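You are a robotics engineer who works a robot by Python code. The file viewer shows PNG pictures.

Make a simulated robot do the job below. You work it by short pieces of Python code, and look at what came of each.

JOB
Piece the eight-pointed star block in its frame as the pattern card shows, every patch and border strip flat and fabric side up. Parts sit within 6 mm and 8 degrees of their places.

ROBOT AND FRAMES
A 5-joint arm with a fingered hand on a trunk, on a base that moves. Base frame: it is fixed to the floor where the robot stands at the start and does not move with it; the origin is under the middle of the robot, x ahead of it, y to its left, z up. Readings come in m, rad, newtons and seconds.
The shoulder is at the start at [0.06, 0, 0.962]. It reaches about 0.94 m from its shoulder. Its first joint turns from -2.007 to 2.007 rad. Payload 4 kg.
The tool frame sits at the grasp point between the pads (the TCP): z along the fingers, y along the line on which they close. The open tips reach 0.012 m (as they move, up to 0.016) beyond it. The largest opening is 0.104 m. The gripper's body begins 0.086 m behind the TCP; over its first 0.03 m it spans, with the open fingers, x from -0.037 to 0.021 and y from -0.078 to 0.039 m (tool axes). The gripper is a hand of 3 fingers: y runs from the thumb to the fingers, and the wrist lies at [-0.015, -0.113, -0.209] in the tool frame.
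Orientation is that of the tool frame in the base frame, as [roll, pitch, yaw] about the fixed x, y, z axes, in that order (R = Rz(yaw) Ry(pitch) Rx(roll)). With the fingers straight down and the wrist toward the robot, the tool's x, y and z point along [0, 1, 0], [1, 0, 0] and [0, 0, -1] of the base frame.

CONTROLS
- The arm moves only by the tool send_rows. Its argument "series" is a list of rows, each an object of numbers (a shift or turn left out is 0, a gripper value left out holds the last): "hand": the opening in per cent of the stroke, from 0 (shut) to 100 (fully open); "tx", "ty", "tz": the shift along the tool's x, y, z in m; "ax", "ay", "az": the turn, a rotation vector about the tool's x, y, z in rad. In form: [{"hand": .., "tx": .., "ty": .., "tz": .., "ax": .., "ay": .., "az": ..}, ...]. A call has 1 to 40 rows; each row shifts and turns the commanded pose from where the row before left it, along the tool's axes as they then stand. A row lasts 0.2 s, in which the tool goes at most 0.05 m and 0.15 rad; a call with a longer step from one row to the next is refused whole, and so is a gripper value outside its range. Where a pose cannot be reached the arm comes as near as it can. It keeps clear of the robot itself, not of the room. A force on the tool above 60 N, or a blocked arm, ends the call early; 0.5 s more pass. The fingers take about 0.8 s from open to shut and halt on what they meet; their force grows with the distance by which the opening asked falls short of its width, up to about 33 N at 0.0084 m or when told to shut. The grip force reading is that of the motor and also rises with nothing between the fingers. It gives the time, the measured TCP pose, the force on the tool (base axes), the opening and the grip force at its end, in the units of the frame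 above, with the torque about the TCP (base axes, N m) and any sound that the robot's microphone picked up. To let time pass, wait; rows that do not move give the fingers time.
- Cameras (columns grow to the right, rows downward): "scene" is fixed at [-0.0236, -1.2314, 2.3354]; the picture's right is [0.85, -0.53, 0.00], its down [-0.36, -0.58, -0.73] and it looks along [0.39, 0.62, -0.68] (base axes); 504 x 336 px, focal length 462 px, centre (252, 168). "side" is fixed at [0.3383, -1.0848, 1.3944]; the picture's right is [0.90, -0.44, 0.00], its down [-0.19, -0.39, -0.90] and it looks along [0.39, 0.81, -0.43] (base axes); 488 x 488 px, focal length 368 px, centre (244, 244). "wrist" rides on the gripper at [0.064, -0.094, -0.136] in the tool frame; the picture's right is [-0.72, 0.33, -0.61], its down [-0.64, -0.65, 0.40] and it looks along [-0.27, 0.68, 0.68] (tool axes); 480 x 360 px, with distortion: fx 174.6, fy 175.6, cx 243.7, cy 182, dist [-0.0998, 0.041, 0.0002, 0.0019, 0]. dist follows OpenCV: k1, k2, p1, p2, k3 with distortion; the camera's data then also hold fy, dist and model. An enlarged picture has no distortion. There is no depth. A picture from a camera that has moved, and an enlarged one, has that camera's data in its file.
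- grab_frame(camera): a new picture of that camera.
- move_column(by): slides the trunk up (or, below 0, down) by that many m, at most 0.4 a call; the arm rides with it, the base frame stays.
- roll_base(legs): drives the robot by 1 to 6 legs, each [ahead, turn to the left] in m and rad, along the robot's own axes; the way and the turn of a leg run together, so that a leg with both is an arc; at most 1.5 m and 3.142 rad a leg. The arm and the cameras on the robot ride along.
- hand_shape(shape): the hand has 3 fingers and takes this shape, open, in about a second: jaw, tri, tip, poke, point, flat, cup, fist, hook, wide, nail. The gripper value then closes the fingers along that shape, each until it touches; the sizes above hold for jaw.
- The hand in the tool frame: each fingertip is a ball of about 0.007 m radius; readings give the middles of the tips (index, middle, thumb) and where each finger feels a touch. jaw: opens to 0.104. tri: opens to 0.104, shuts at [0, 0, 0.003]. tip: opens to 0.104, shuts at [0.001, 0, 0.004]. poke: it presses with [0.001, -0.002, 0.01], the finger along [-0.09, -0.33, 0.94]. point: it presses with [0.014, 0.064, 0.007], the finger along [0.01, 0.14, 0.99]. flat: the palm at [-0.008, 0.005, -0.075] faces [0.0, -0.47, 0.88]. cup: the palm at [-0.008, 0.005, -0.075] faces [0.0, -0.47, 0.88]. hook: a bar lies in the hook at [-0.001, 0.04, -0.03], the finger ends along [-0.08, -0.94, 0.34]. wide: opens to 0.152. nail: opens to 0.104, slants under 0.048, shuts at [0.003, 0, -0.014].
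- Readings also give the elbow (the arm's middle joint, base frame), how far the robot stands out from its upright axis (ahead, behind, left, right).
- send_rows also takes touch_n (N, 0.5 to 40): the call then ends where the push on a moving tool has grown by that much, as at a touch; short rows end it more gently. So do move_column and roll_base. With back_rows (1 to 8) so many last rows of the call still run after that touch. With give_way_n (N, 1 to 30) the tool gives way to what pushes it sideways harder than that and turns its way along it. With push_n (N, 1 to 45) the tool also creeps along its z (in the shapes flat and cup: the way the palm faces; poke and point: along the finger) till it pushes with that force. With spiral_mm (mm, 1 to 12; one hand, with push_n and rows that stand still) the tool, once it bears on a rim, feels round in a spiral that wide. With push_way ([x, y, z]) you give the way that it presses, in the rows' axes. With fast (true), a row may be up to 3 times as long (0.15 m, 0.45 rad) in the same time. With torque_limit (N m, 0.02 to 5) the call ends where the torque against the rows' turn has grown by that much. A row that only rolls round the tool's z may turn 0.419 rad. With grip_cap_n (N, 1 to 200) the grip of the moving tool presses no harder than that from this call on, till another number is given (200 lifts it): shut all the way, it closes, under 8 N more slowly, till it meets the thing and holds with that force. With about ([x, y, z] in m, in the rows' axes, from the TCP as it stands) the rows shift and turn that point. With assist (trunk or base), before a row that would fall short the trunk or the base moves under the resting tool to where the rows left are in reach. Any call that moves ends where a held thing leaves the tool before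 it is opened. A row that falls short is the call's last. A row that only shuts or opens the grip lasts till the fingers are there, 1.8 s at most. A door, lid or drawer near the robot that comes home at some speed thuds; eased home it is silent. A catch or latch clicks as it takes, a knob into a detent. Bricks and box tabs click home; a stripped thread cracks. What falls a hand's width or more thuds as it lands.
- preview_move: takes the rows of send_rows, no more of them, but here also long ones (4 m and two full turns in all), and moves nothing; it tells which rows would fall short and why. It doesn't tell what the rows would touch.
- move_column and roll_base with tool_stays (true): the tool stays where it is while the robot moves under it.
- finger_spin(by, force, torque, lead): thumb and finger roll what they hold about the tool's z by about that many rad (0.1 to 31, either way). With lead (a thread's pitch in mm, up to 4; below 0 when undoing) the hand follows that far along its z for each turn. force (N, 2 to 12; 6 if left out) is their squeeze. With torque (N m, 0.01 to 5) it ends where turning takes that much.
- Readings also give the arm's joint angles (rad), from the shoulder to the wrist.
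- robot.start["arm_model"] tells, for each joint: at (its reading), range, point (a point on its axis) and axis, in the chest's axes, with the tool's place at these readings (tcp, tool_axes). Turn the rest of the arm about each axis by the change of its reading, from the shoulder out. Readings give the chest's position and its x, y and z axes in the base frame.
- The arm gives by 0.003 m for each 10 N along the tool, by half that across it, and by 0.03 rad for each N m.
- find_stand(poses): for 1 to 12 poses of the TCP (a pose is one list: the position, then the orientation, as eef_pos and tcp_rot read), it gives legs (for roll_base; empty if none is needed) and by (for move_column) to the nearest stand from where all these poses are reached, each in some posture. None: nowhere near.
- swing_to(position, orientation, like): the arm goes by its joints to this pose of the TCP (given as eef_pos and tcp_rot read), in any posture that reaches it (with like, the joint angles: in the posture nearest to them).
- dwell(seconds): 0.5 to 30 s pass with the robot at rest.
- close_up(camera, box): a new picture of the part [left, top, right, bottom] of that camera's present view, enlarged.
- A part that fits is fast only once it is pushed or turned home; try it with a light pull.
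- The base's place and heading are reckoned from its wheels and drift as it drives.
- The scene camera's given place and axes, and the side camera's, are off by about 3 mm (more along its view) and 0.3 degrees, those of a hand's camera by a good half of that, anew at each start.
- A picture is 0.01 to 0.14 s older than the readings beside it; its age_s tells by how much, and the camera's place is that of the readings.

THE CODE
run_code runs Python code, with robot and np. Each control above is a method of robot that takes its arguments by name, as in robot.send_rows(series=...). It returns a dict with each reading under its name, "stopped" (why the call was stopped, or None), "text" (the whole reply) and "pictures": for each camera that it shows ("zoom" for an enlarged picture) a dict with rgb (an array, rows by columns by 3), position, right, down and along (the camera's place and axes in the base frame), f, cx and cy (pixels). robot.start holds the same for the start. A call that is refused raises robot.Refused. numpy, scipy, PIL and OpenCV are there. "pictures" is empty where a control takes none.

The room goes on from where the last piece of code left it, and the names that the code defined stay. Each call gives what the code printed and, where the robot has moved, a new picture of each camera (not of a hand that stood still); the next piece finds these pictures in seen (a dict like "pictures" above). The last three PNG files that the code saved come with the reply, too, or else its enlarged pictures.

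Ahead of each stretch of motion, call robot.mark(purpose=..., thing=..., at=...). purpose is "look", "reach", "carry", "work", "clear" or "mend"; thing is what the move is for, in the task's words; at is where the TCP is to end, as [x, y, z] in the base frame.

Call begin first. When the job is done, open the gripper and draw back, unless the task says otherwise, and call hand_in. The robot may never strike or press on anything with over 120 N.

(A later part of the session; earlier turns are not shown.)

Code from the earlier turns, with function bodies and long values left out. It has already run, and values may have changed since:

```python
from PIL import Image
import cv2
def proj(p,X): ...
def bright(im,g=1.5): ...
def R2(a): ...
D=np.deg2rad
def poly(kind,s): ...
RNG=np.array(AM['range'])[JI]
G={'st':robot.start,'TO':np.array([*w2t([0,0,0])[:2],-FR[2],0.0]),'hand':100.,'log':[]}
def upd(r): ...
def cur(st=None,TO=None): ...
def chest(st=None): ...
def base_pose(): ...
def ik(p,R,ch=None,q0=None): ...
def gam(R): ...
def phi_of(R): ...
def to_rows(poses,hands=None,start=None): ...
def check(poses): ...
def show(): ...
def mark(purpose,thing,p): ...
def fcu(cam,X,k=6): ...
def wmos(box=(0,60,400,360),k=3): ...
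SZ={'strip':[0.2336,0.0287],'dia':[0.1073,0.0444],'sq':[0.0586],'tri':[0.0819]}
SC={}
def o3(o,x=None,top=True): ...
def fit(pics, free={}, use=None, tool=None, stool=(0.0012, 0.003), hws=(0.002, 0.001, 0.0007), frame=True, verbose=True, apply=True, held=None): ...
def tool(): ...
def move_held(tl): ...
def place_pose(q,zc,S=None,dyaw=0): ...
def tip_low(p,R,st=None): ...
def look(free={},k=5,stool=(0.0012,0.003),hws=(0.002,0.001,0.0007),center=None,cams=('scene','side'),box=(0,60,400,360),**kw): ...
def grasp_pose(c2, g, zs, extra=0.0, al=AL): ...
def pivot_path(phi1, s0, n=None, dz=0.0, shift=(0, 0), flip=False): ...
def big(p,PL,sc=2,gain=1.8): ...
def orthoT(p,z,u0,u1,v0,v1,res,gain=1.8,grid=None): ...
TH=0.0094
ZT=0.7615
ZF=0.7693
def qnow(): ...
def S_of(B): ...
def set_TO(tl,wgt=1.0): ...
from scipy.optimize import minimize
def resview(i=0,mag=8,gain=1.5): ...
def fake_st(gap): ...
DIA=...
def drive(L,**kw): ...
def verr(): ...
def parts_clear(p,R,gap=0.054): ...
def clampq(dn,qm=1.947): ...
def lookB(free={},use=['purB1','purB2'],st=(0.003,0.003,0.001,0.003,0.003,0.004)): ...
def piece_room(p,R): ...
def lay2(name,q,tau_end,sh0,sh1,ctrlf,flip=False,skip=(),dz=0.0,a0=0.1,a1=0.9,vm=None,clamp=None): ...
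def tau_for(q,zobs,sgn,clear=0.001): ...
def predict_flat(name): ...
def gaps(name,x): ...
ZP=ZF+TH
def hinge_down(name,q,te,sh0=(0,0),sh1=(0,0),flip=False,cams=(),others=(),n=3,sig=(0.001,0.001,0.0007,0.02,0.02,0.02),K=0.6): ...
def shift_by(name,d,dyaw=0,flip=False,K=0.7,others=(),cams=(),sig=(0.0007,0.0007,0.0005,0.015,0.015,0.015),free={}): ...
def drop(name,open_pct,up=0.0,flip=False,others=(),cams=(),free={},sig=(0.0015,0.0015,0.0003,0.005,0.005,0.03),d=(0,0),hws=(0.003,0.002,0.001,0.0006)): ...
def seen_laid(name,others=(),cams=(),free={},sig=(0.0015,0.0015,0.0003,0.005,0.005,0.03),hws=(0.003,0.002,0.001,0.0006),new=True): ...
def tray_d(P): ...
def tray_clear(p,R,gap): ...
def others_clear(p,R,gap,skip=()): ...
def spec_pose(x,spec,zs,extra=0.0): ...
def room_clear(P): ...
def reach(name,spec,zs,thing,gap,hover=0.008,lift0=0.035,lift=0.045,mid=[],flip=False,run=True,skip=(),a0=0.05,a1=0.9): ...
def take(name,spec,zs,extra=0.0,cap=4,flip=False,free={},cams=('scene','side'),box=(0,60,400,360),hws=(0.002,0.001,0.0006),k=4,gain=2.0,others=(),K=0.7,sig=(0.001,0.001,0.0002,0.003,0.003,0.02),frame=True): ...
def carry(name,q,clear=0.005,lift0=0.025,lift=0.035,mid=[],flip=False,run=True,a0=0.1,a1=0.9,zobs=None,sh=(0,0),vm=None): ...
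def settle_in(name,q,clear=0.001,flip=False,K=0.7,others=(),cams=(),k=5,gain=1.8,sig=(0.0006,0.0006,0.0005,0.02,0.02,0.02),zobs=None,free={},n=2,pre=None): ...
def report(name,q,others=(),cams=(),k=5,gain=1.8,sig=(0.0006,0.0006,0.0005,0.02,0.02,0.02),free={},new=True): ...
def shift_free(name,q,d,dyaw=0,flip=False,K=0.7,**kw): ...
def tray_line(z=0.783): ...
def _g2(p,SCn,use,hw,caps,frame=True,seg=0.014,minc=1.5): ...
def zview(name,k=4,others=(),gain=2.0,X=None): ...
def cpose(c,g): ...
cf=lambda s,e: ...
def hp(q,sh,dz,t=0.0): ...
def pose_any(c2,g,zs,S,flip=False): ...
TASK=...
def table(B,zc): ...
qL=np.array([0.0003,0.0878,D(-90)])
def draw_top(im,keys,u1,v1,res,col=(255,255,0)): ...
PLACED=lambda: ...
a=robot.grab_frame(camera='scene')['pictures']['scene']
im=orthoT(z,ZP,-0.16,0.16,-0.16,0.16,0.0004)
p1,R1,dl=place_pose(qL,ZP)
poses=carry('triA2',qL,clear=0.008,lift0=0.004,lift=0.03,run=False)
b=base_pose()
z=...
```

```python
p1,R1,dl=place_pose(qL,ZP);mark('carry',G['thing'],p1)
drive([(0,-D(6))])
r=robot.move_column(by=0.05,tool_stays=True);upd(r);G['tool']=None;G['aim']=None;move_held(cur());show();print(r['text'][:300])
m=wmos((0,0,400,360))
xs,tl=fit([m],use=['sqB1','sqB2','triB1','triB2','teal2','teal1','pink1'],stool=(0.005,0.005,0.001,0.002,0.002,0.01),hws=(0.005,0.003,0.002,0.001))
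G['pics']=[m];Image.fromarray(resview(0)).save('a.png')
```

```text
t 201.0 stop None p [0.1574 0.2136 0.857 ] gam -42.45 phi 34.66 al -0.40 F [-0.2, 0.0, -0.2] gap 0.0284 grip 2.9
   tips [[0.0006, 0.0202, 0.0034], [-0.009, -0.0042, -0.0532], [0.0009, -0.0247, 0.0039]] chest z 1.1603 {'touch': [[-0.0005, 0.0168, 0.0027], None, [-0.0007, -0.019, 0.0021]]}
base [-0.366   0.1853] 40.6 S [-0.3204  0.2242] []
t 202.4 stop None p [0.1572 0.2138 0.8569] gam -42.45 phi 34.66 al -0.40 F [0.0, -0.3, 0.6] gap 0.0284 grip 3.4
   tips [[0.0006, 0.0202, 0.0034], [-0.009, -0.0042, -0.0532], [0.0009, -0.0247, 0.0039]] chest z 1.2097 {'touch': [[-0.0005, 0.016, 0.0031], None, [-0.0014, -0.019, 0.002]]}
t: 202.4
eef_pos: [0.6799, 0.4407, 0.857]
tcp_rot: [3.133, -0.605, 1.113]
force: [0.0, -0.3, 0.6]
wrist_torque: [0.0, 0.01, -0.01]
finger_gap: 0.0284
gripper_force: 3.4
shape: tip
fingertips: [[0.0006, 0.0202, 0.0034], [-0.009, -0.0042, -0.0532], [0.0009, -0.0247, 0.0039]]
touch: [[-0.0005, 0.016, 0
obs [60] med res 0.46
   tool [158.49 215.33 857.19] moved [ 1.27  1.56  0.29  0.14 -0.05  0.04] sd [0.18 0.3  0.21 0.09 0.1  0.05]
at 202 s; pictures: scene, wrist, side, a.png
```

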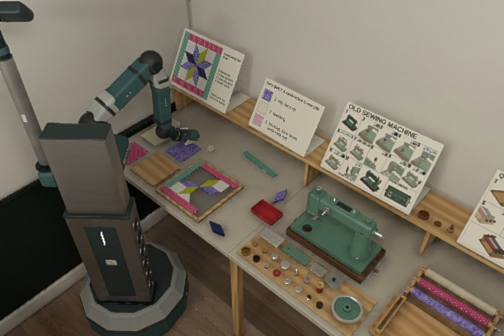

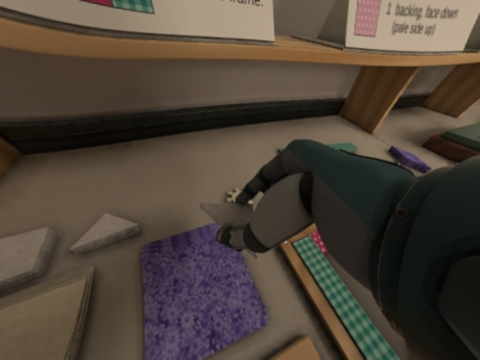

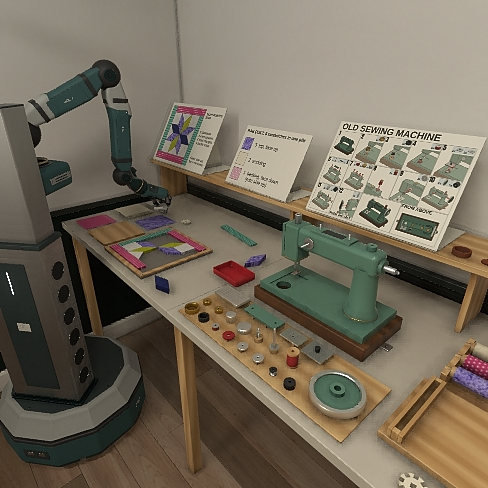

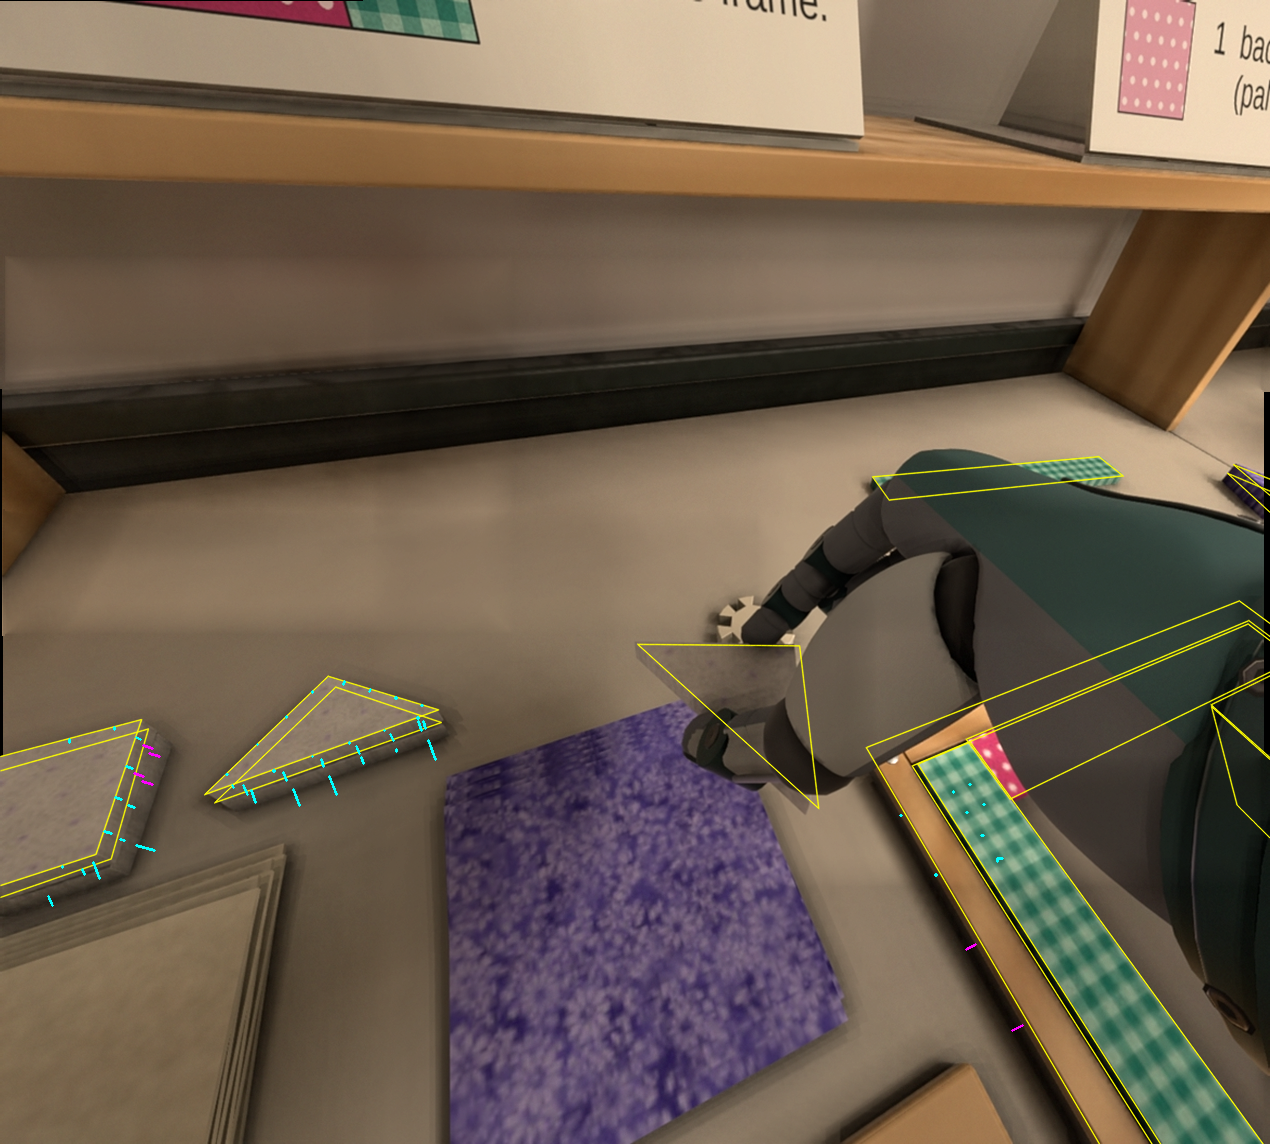

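```python
set_TO(tl);G['tool']=tl;move_held(tl)
poses=carry('triA2',qL,clear=0.007,lift0=0.002,lift=0.03)
report('triA2',qL,others=('teal1','purB1','sqA2'))
```

```text
n 10 bad [] q_end [ 1.2296  1.2435  2.445  -1.392   0.8588] wrist dist 0.295 0.354
tilt -0.6 clear [0.1811 0.1333 0.1514 0.2629 0.2253 0.2293] tray 0.3069 piece (np.float64(0.005295043344347272), 'teal1') room 0.157 low [0.7845 0.7839 0.7847]
t 204.9 stop None p [0.0022 0.0826 0.796 ] gam -66.88 phi 34.38 al 0.50 F [1.2, -0.2, -0.1] gap 0.0284 grip 3.4
   tips [[0.0006, 0.0202, 0.0034], [-0.009, -0.0042, -0.0532], [0.0009, -0.0247, 0.0039]] chest z 1.2097 {'touch': [[-0.0018, 0.0159, 0.003], None, [-0.0002, -0.019, 0.0013]]}
   err mm [-0.47 -1.12 -0.08] deg [-0.06  0.09  0.03]
obs [267] med res 0.54
   triA2 [ -0.23  88.06 789.77  -0.57   0.31 -90.38] moved [-0.13 -0.26 -0.02  0.04  0.35 -0.43] sd [0.3  0.23 0.42 0.99 0.86 0.49] n [15]
   tool [  2.32  84.19 796.8 ] moved [-0.    0.01  0.01  0.   -0.01 -0.  ] sd [0.05 0.05 0.09 0.02 0.04 0.02]
   reading-vision [-0.08 -1.63 -0.8 ] in hand [-4.69 -4.47  5.37] change [-0.2  0.2 -0.1] [0.01 0.17 0.53] hold_phi 34.9 
   tips low [0.7871 0.7865] piece low [0.7849 0.7847 0.7855]
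   vision-aim [-0.39  0.51  0.72] [0.2  0.05 0.05]
   would lie at [ -0.28  88.08 -90.38] target [  0.3   87.8  -90.01] {'teal1': 0.38, 'sqA2': 1.19, 'purB1': 1.64}
at 205 s; pictures: scene, wrist, side, a.png
```

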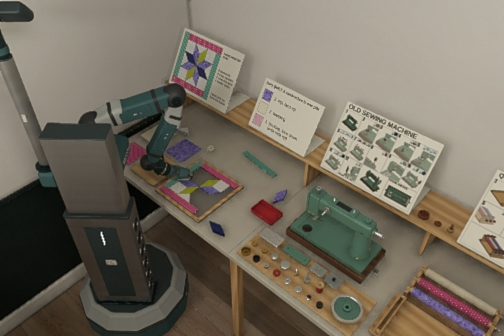

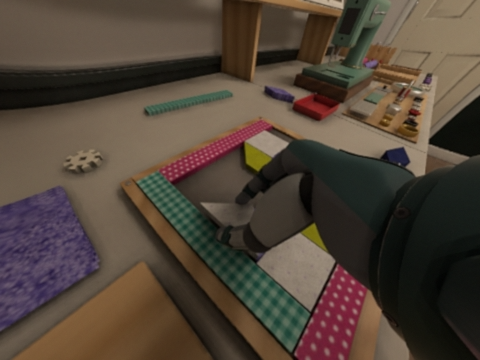

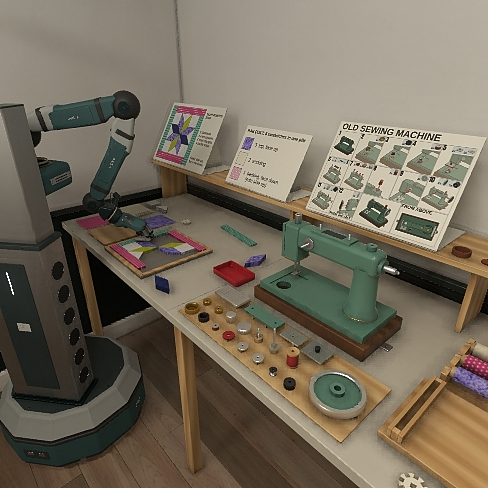

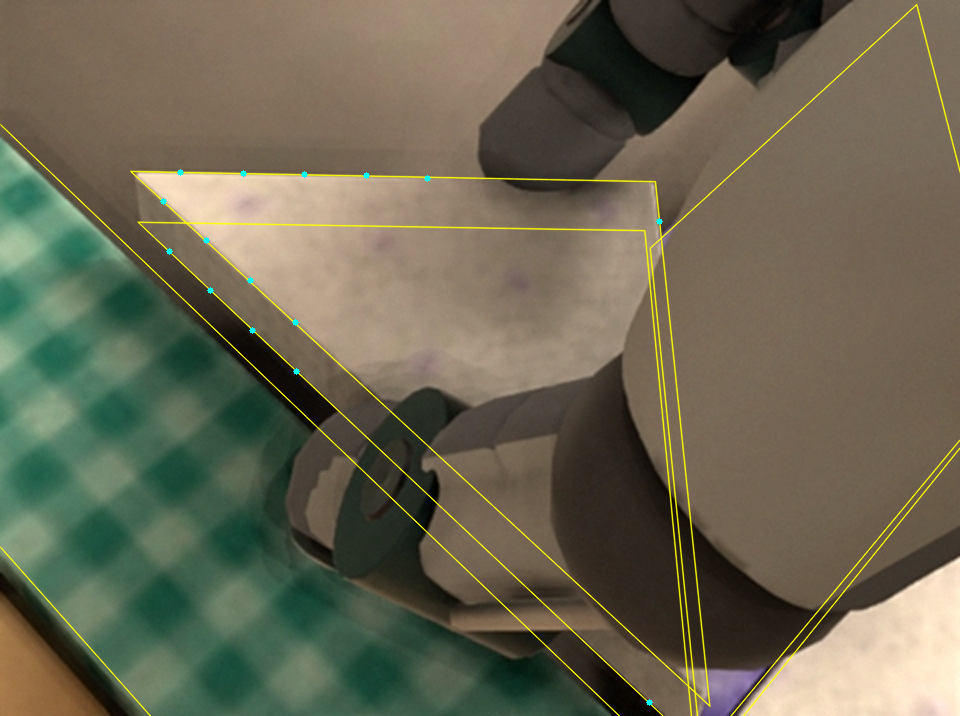

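```python
set_TO(tool());
def P2(kind,q): return poly(kind,SZ[kind])@R2(q[2]).T+q[:2]
def sep(A,B):
    s=-1
    for P,Q in((A,B),(B,A)):
        E=np.roll(P,-1,0)-P;N=np.c_[E[:,1],-E[:,0]]/np.linalg.norm(E,axis=1)[:,None]
        s=max(s,(((Q[None]-P[:,None])*N[:,None]).sum(2)).min(1).max())
    return s
NOM={'triL':('tri',np.array([0,0.087,-np.pi/2])),'triF':('tri',np.array([0.087,0,np.pi])),'triR':('tri',np.array([0,-0.087,np.pi/2])),
'navyL':('dia',DIA[67.5]),'navyR':('dia',DIA[-112.5]),'purF':('dia',DIA[22.5]),'purN':('dia',DIA[-157.5]),'sqF':('sq',np.array([0.0714,0.0714,0])),'sqN':('sq',np.array([-0.0714,-0.0714,0])),'tealR':('strip',np.array([-0.016,-0.1176,0]))}
RIM={'rimR':np.array([[0.15,-0.1345],[-0.15,-0.1345],[-0.15,-0.15],[0.15,-0.15]]),'rimN':np.array([[-0.1345,0.15],[-0.15,0.15],[-0.15,-0.15],[-0.1345,-0.15]])}
def layout(todo,wt={},show_=True):
    fx={k:o3(SC[k])[:,:2] for k in PLACED() if k!=G.get('held')};fx.update(RIM);ks=list(todo);x0=np.concatenate([NOM[k][1] for k in ks]);sc=np.tile([1e-3,1e-3,0.02],len(ks))
    def PP(x): return {k:P2(NOM[k][0],(x0+x*sc)[3*i:3*i+3]) for i,k in enumerate(ks)}
    A=PP(np.zeros(len(x0)));prs=[(a,b) for i,a in enumerate(ks) for b in list(fx)+ks[i+1:] if sep(A[a],{**fx,**A}[b])<0.004]
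    def gs(x): A={**fx,**PP(x)};return np.array([sep(A[a],A[b]) for a,b in prs])*1e3
    w=np.array([max(wt.get(a,1),wt.get(b,1)) for a,b in prs])
    r=minimize(lambda x:np.log(np.exp(-gs(x)/w/0.25).sum())+0.01*(x**2).sum(),np.zeros(len(x0)),method='BFGS',options={'maxiter':80})
    g=gs(r.x);out={k:(x0+r.x*sc)[3*i:3*i+3] for i,k in enumerate(ks)}
    if show_:
        for k in ks: print(k,np.round(out[k]*[1e3,1e3,57.3],2),{(b if a==k else a):round(float(v),1) for (a,b),v in zip(prs,g) if k in(a,b) and v<2.5})
    return out
LY=layout(NOM,wt={'sqF':1.15,'sqN':1.15})
```

```text
triL [ -0.05  87.44 -90.21] {'teal1': 1.1, 'sqA2': 1.3, 'purB1': 1.4, 'navyL': 1.1}
triF [ 88.32   0.32 179.63] {'pink1': 1.0, 'green1': 1.1, 'sqA1': 1.5, 'purF': 1.1, 'sqF': 1.6}
triR [  0.56 -87.43  90.01] {'sqA1': 1.8, 'purB2': 1.3, 'navyR': 1.2, 'sqN': 2.4, 'tealR': 1.2}
navyL [21.41 51.17 67.28] {'triL': 1.1, 'teal1': 1.5, 'green1': 1.9, 'purB1': 1.1, 'navyR': 1.6, 'purF': 1.1, 'purN': 2.3, 'sqF': 1.3}
navyR [ -20.77  -50.85 -112.54] {'triR': 1.2, 'navyL': 1.6, 'purB1': 1.4, 'purB2': 1.3, 'purN': 1.7, 'sqN': 1.4, 'tealR': 1.9}
purF [51.38 21.38 22.03] {'triF': 1.1, 'navyL': 1.1, 'pink1': 2.2, 'green1': 0.9, 'purB1': 2.1, 'purN': 1.7, 'sqF': 0.9}
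purN [ -51.04  -20.81 -157.54] {'navyL': 2.3, 'navyR': 1.7, 'purF': 1.7, 'pink2': 2.0, 'green2': 1.9, 'triA1': 1.3, 'purB1': 1.4, 'sqN': 1.3}
sqF [72.44 71.86 -0.26] {'triF': 1.6, 'navyL': 1.3, 'purF': 0.9, 'teal1': 0.9, 'pink1': 1.5}
sqN [-71.86 -71.75   0.  ] {'triR': 2.4, 'navyR': 1.4, 'purN': 1.3, 'pink2': 1.4, 'tealR': 1.3}
tealR [ -15.91 -117.88    0.  ] {'triR': 1.2, 'navyR': 1.9, 'sqN': 1.3, 'pink2': 1.5, 'sqA1': 1.8, 'purB2': 2.2, 'rimR': 1.0, 'rimN': 1.9}
at 205 s; pictures: none, as the robot has not moved
```

```python
qL=LY['triL'].copy()
settle_in('triA2',qL,clear=0.0018,zobs=(ZF,ZP),others=('teal1','purB1','sqA2'),cams=('scene',))
```

```text
move [ 0.16 -0.35 -5.55] tilt -0.8
t 205.6 stop None p [0.0023 0.0843 0.7913] gam -66.26 phi 34.03 al 0.03 F [0.6, -0.7, -0.2] gap 0.0284 grip 3.1
   tips [[0.0006, 0.0202, 0.0034], [-0.009, -0.0042, -0.0532], [0.0009, -0.0247, 0.0039]] chest z 1.2097 {'touch': [[-0.0012, 0.0175, 0.0035], None, [-0.0001, -0.0189, 0.0019]]}
   err mm [-0.25  0.6   0.27] deg [-0.2   0.02  0.41]
obs [262, 3] med res 0.54
   triA2 [ -0.18  87.5  784.56  -0.2   -0.31 -89.58] moved [-0.01 -0.13 -0.21  0.43  0.09  0.24] sd [0.3  0.2  0.34 0.63 0.85 0.4 ] n [14, 3]
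   tool [  2.42  83.86 791.84] moved [-0.01 -0.   -0.    0.   -0.01  0.  ] sd [0.05 0.05 0.09 0.02 0.04 0.02]
   reading-vision [-0.07  0.42 -0.54] in hand [-4.85 -4.36  5.51] change [-0.16  0.11  0.14] [ 0.06  0.42 -0.25] hold_phi 34.5 
   tips low [0.7823 0.7813] piece low [0.78   0.7796 0.7799]
   vision-aim [-0.17  0.18  0.81] [-0.08 -0.1   0.38]
   would lie at [ -0.2   87.47 -89.58] target [ -0.05  87.44 -90.21] {'teal1': 0.67, 'sqA2': 0.99, 'purB1': 1.0}
at 206 s; pictures: scene, wrist, side, b.png, a.png
```

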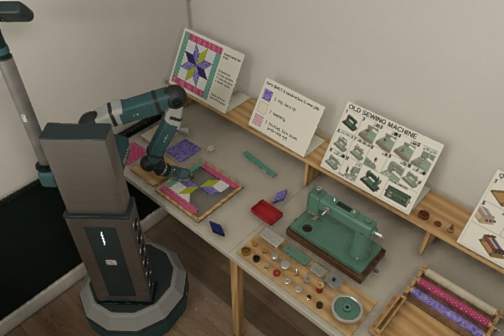

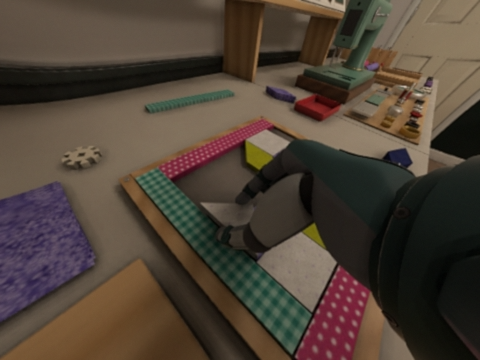

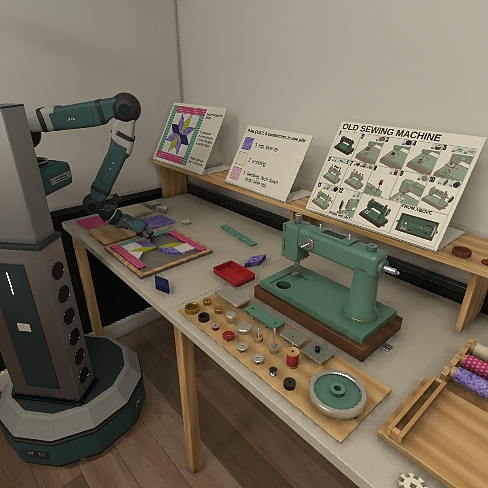

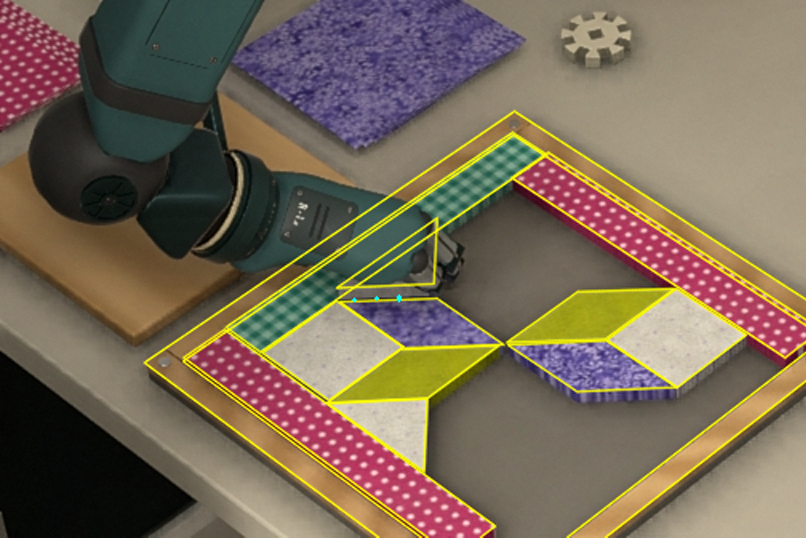

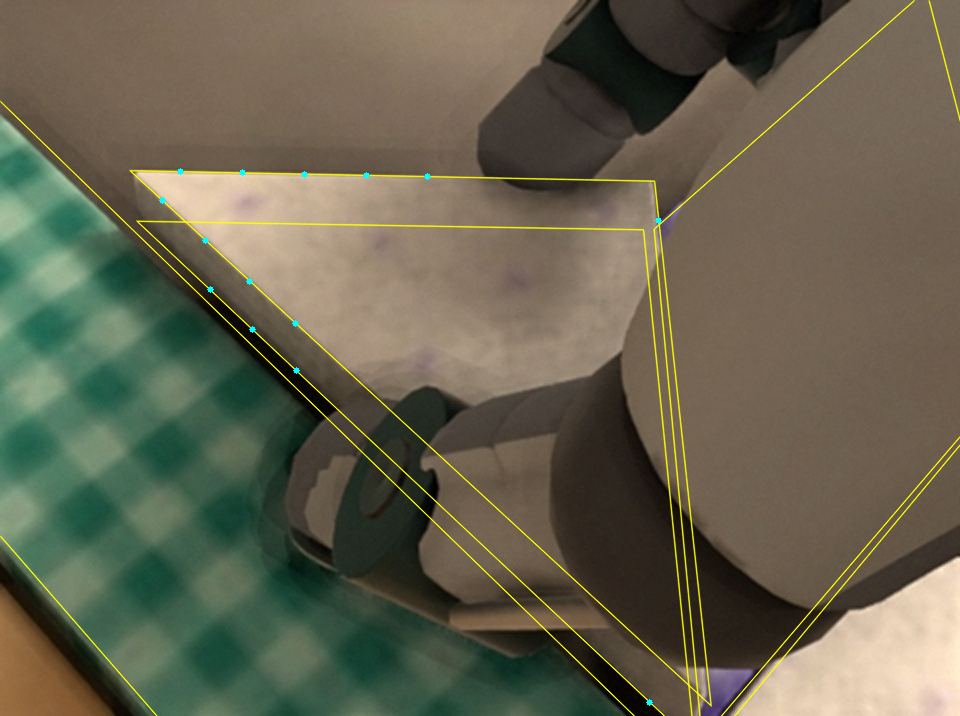

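```python
drop('triA2',43,up=-0.0006,d=(0.0003,-0.0002),others=('teal1','purB1','sqA2'),cams=('scene','side'),sig=(0.0015,0.0015,0.001,0.03,0.03,0.03))
```

```text
t 206.9 stop None p [0.0023 0.0843 0.7915] gam -66.26 phi 34.09 al 0.03 F [0.4, -0.3, 0.3] gap 0.0438 grip 0.0
   tips [[-0.0013, 0.0295, 0.0046], [-0.0085, -0.0035, -0.0482], [0.0014, -0.03, 0.0028]] chest z 1.2097 {}
   err mm [-0.47  0.65  0.26] deg [-0.1   0.06  0.39]
obs [253, 4, 9] med res 0.52
   triA2 [ -0.63  87.73 773.66   0.5    0.26 -89.86] moved [-0.74  0.46 -0.34  0.5   0.26 -0.28] sd [0.29 0.23 0.2  0.48 0.72 0.48] n [12, 4, 9]
   tool [  2.33  83.94 792.07] moved [-0.01 -0.   -0.    0.   -0.01  0.  ] sd [0.05 0.05 0.09 0.02 0.04 0.02]
   gaps {'teal1': 0.64, 'sqA2': 0.58, 'purB1': 1.02}
at 207 s; pictures: scene, wrist, side, b.png, a.png
```

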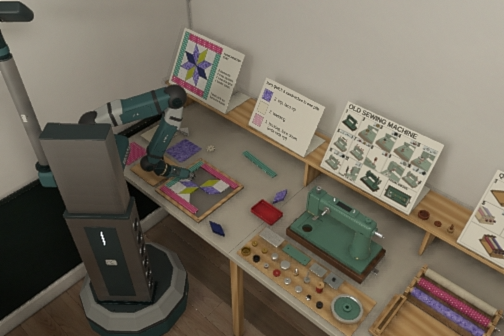

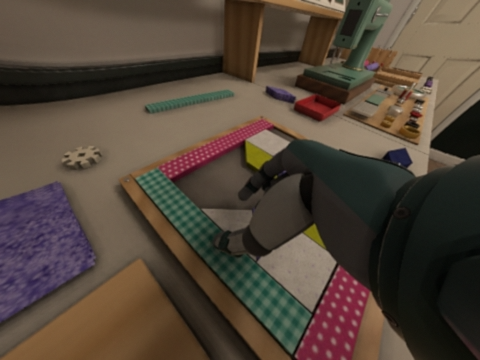

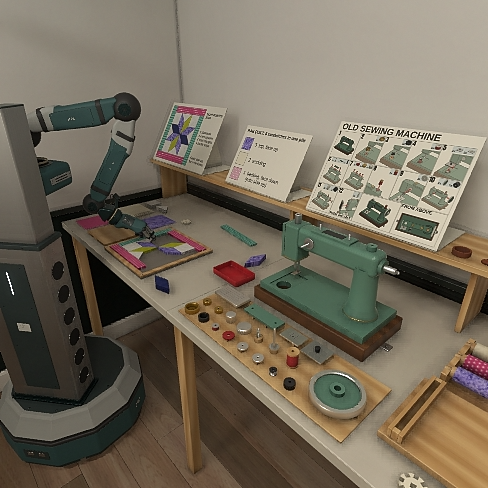

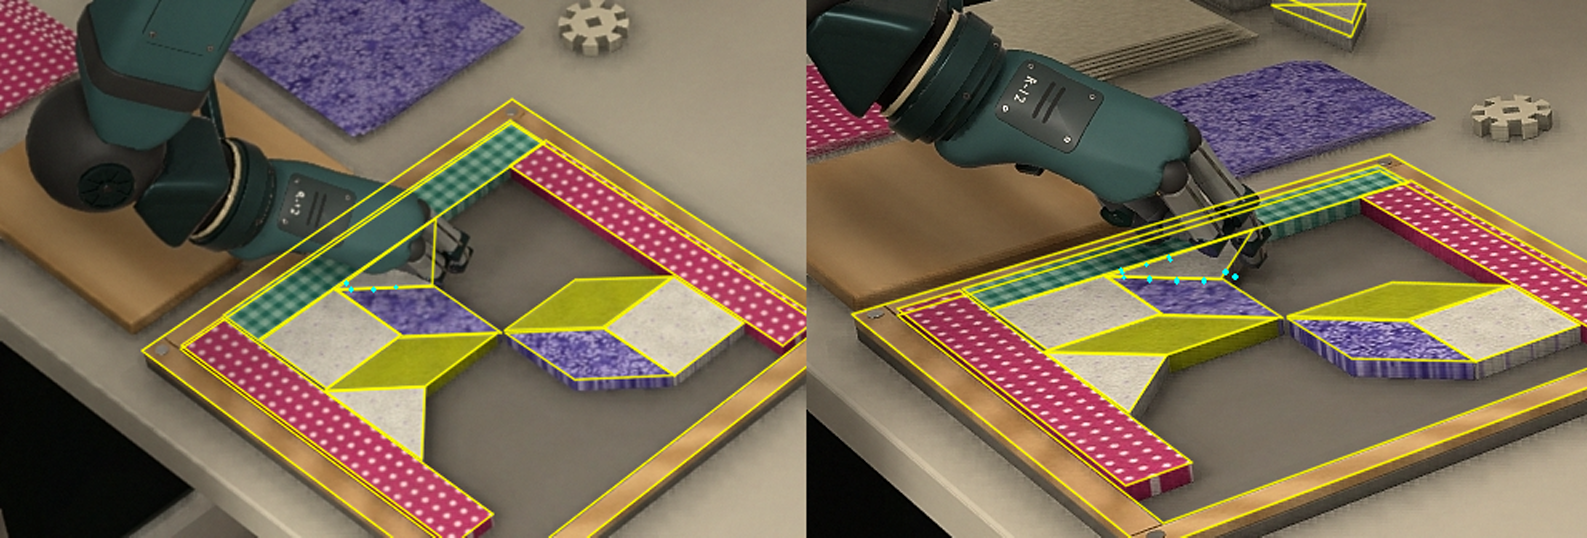

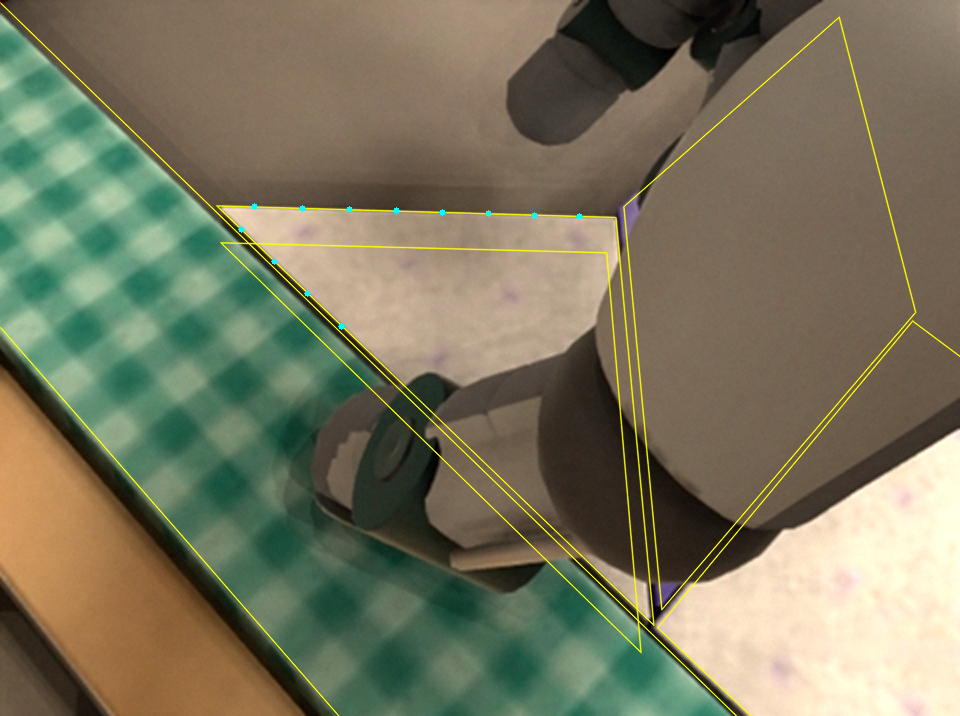

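```python
SC['triA2']['x'][2:5]=[ZF+TH/2,0,0];G['fine']=()
STR=(np.zeros(2),-np.pi/2)
poses=reach('teal2',STR,ZT,'teal border strip',0.046,hover=0.009,lift0=0.035,lift=0.035,run=False)
pg,Rg,ph=spec_pose(SC['teal2']['x'],STR,ZT,0.0003);print(np.degrees(ph))
qT=LY['tealR'];pe,Re,phe=grasp_pose(qT[:2],-np.pi/2,ZF+0.006);print('place phi',np.degrees(phe))
pv=pivot_path(phe,(pg,Rg));check(pv)
for x in pv[::3]+[pv[-1]]: print(np.round(x[0],4),'gam %.1f phi %.1f al %.1f'%(np.degrees(gam(x[1])),np.degrees(phi_of(x[1])),np.degrees(np.arcsin(-x[1][2,1]))),parts_clear(*x,0.031),np.round(tip_low(*x,fake_st(0.031)),4))
z=fcu('scene',np.array([0.33,-0.1,ZT]),2.5);im=orthoT(z,ZT,0.1,0.65,-0.45,0.25,0.0008,grid=0.05);Image.fromarray(draw_top(im,['teal2','purA1'],0.65,0.25,0.0008)).save('a.png')
```

```text
n 17 bad [] q_end [ 1.1735  1.3846  1.0589  0.0078 -0.4206] wrist dist 0.305 0.637
clear [0.0595 0.0529 0.0084 0.0323 0.0721 0.043 ] tray 0.2287 pieces (0.0123, 'triA2')
-15.06475364769446
place phi 33.963718225809544
n 17 bad [] q_end [ 1.2288  1.4047  1.2258 -0.3357  0.8415] wrist dist 0.611 0.645
[ 0.323  -0.0939  0.7734] gam -9.4 phi -13.5 al -0.0 [0.0855 0.0921 0.0161 0.0313 0.0768 0.0526] [0.7627 0.7627]
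[ 0.323  -0.0945  0.7735] gam -21.7 phi -4.3 al -0.0 [0.0833 0.0891 0.0157 0.0301 0.0537 0.0484] [0.7627 0.7628]
[ 0.3227 -0.0951  0.7735] gam -34.6 phi 4.9 al -0.0 [0.0835 0.0884 0.0232 0.0373 0.0371 0.0411] [0.7627 0.7628]
[ 0.3222 -0.0954  0.7734] gam -46.7 phi 14.0 al -0.0 [0.0867 0.09   0.0372 0.0512 0.029  0.033 ] [0.7627 0.7629]
[ 0.3216 -0.0956  0.7731] gam -57.0 phi 23.2 al -0.0 [0.0932 0.0938 0.055  0.0691 0.0301 0.0341] [0.7627 0.7629]
[ 0.321  -0.0956  0.7728] gam -65.0 phi 32.4 al -0.0 [0.1028 0.1001 0.0745 0.0894 0.0393 0.0433] [0.7626 0.7628]
[ 0.3209 -0.0956  0.7728] gam -66.2 phi 34.0 al -0.0 [0.1046 0.1015 0.0779 0.093  0.0414 0.0454] [0.7626 0.7628]
at 207 s; pictures: a.png
```

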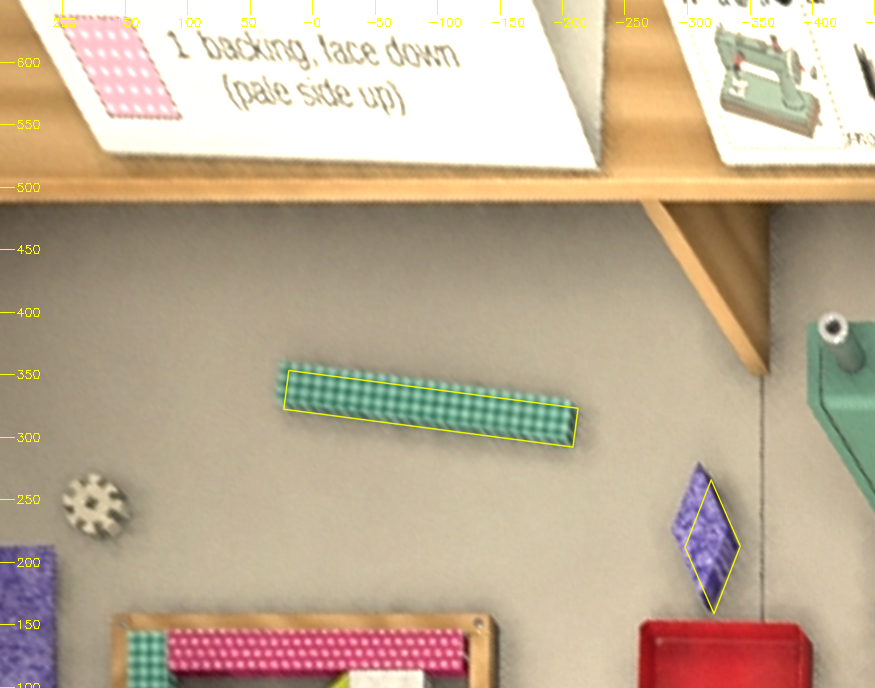

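```python
ims=[]
for cm in('side','scene'):
    z=fcu(cm,np.array([0.3,-0.05,0.96]),3);im=big(z,[],sc=2,gain=1.3)
    for (u_,z_,c_) in[(0.303,0.96,(255,0,0)),(0.303,0.975,(0,255,255))]:
        uv=proj(z,np.array([[u_,v,z_] for v in np.linspace(-0.3,0.2,11)]))*2
        for a in uv: cv2.circle(im,(int(a[0]),int(a[1])),2,c_,-1)
    ims.append(im[(im.shape[0]-672)//2:][:672,:960])
Image.fromarray(np.hstack(ims)).save('a.png')
```

```text
at 207 s; pictures: a.png
```

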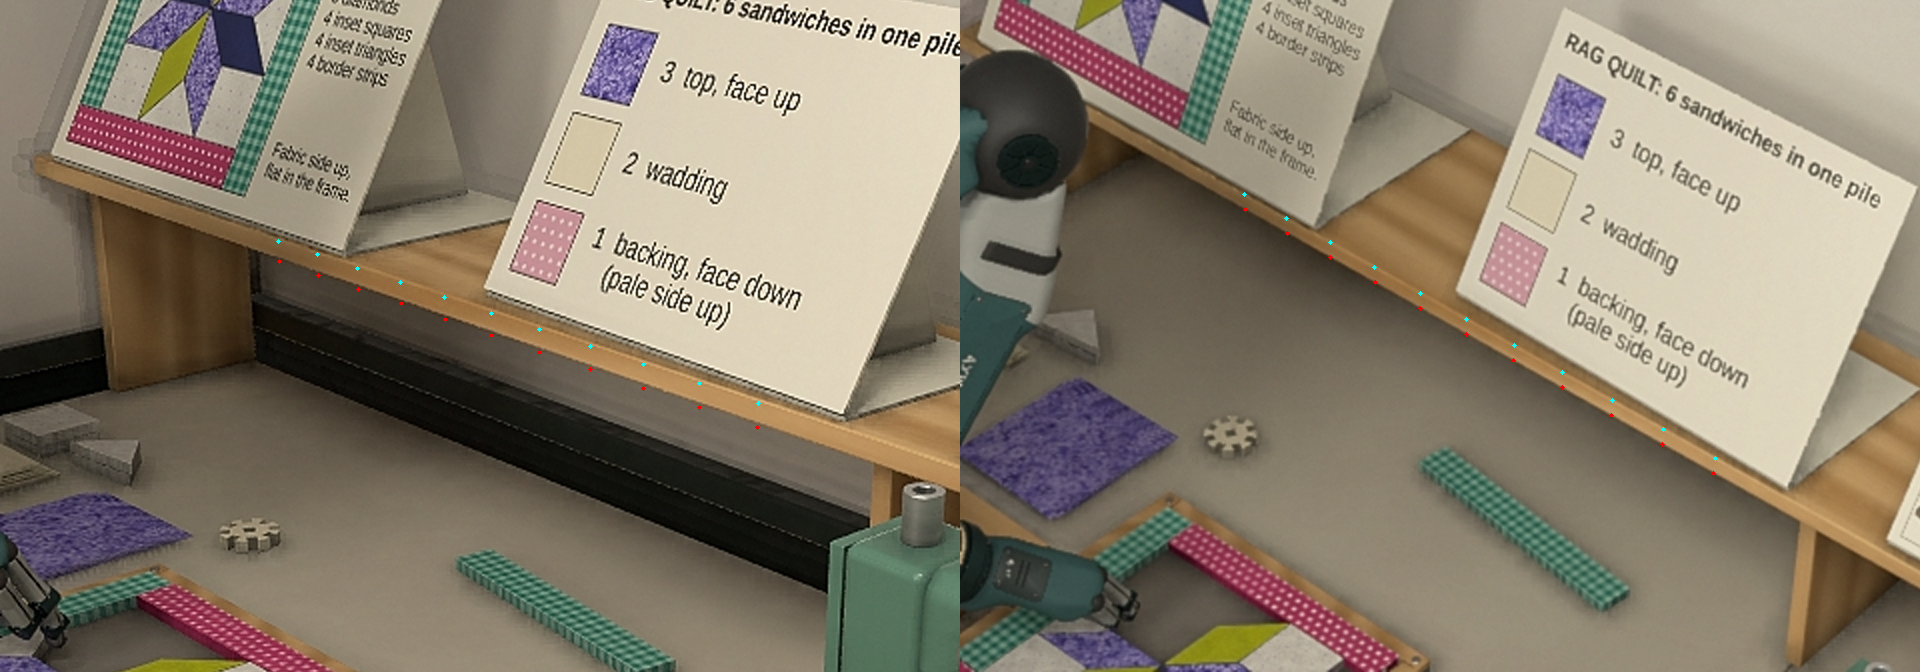

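```python
poses=reach('teal2',STR,ZT,'teal border strip',0.046,hover=0.011,lift0=0.04,lift=0.016)
G['fine']=('teal2',)
look(free={'teal2':[0.002,0.002,0.0002,0.002,0.002,0.01]},stool=(0.003,0.003,0.002,0.003,0.003,0.005),center=SC['teal2']['x'][:3],box=(0,0,400,360),hws=(0.004,0.002,0.001,0.0007));verr()
```

```text
n 17 bad [] q_end [ 1.1735  1.3792  1.0638  0.0084 -0.4206] wrist dist 0.302 0.636
clear [0.068  0.0643 0.0098 0.0323 0.0733 0.0448] tray 0.2277 pieces (0.0138, 'triA2')
t 210.7 stop None p [ 0.3247 -0.0903  0.7822] gam -6.98 phi -14.95 al 0.20 F [0.5, 0.1, 0.5] gap 0.044 grip 0.1
   tips [[-0.0013, 0.0295, 0.0046], [-0.0091, -0.0039, -0.0468], [0.0, -0.0304, 0.0024]] chest z 1.2097 {}
   err mm [ 1.65  3.49 -1.89] deg [0.13 0.18 0.46]
obs [68, 68, 32] med res 0.12
   teal2 [322.55 -94.52 766.04   0.01  -0.04  82.48] moved [-0.46  0.24 -0.16  0.01 -0.04 -0.09] sd [0.17 0.15 0.15 0.11 0.07 0.08] n [56, 68, 32]
   tool [323.04 -92.75 782.62] moved [-1.63 -2.41  0.42  0.17 -0.07 -0.21] sd [0.23 0.18 0.23 0.08 0.16 0.11]
   vision-aim [ 0.02  1.08 -1.47] [0.31 0.11 0.25]
at 211 s; pictures: scene, wrist, side, a.png, b.png
```

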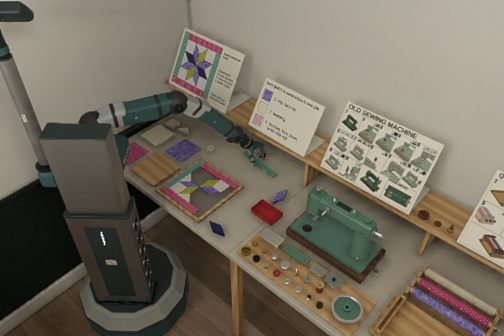

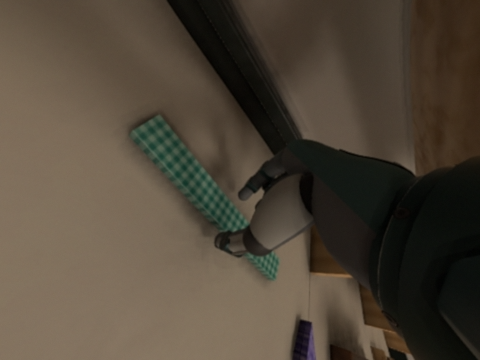

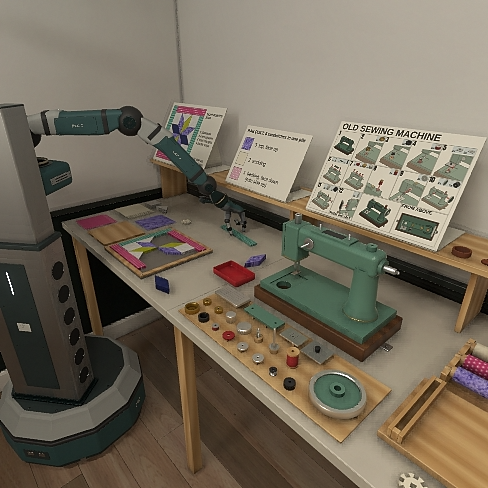

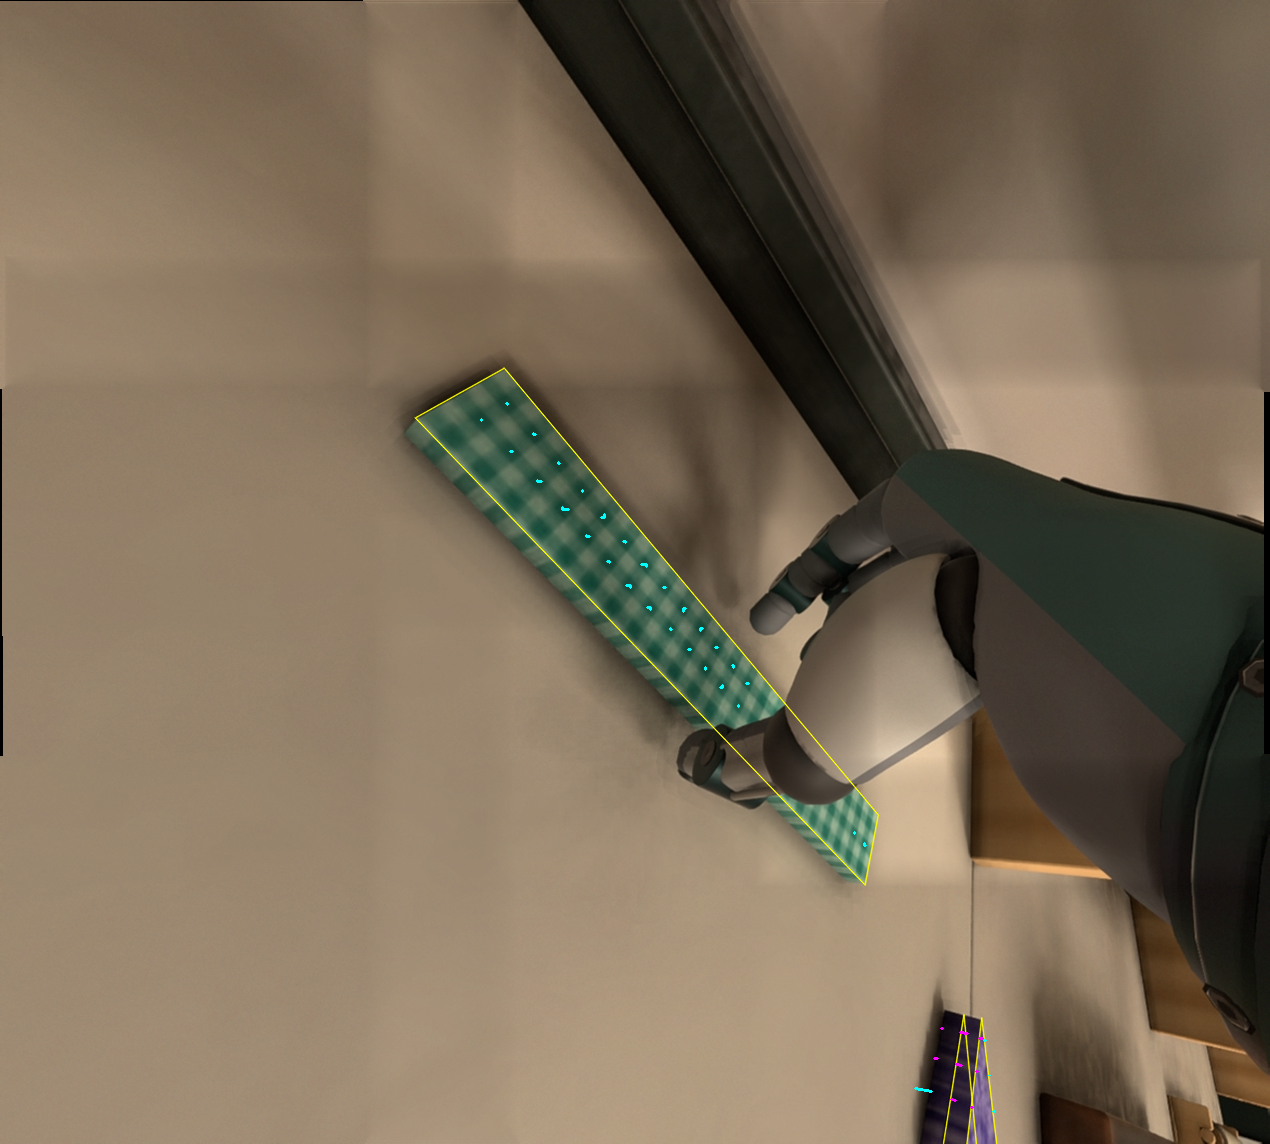

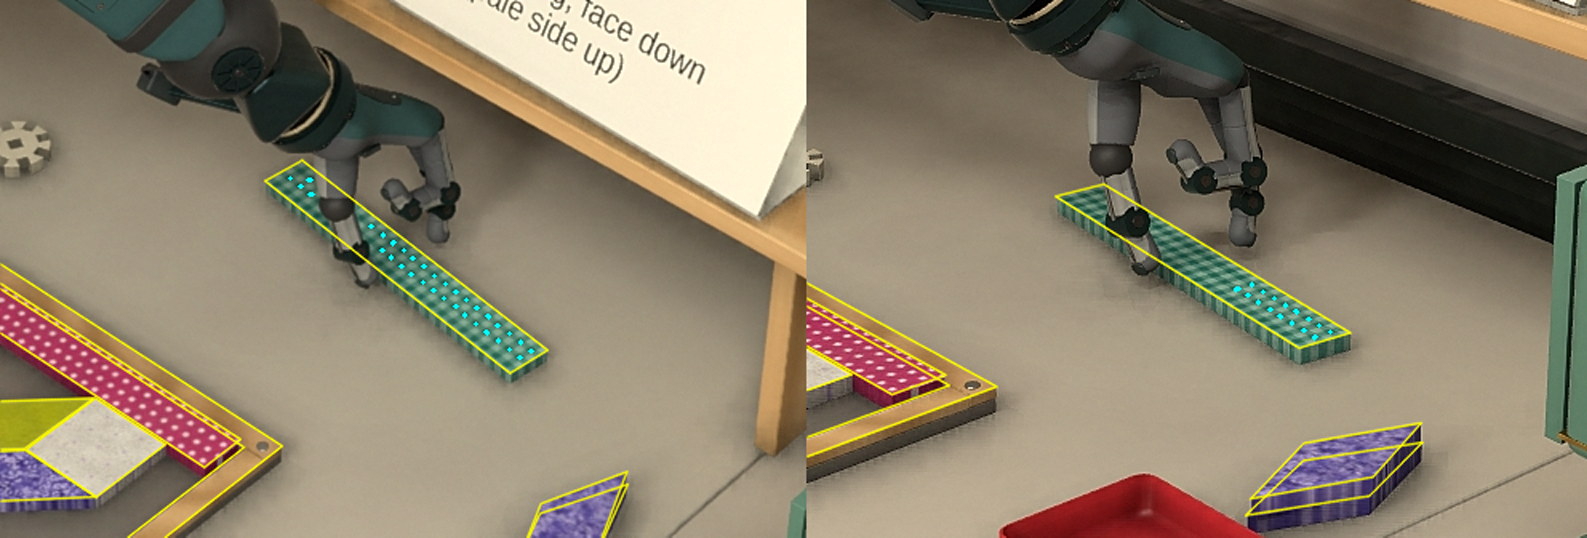

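```python
take('teal2',STR,ZT,extra=0.0,cap=4,box=(0,0,400,360),sig=(0.001,0.001,0.0003,0.003,0.002,0.01))
```

```text
t 212.2 stop None p [ 0.3243 -0.0916  0.7717] gam -6.95 phi -15.01 al 0.09 F [-0.2, 0.4, 3.2] gap 0.0289 grip 0.1
   tips [[-0.0007, 0.0229, 0.0038], [-0.0091, -0.0039, -0.0468], [-0.0001, -0.0232, 0.0046]] chest z 1.2097 {'touch': [[0.0023, 0.023, 0.012], None, [0.0026, -0.027, 0.0131]]}
   err mm [ 1.75  2.   -1.39] deg [-0.01  0.09  0.58]
obs [70, 58, 30] med res 0.16
   teal2 [322.34 -94.09 765.69   0.03  -0.    82.39] moved [ 0.64  0.32 -0.34  0.02  0.04 -0.08] sd [0.17 0.15 0.17 0.17 0.07 0.09] n [58, 58, 30]
   tool [322.7  -92.98 772.95] moved [-0.31 -0.88  0.48  0.14 -0.04 -0.15] sd [0.2  0.18 0.2  0.06 0.11 0.09]
   vision-aim [ 0.14  0.62 -0.15] [0.09 0.09 0.34]
   in hand [ 0.76 -0.21  7.3 ] hold_phi -14.9 tips above its bottom [ 0.9 -0.8] pinch in piece [ 0.2 -0.3  3.5] -89.6
at 212 s; pictures: scene, wrist, side, b.png, a.png
```

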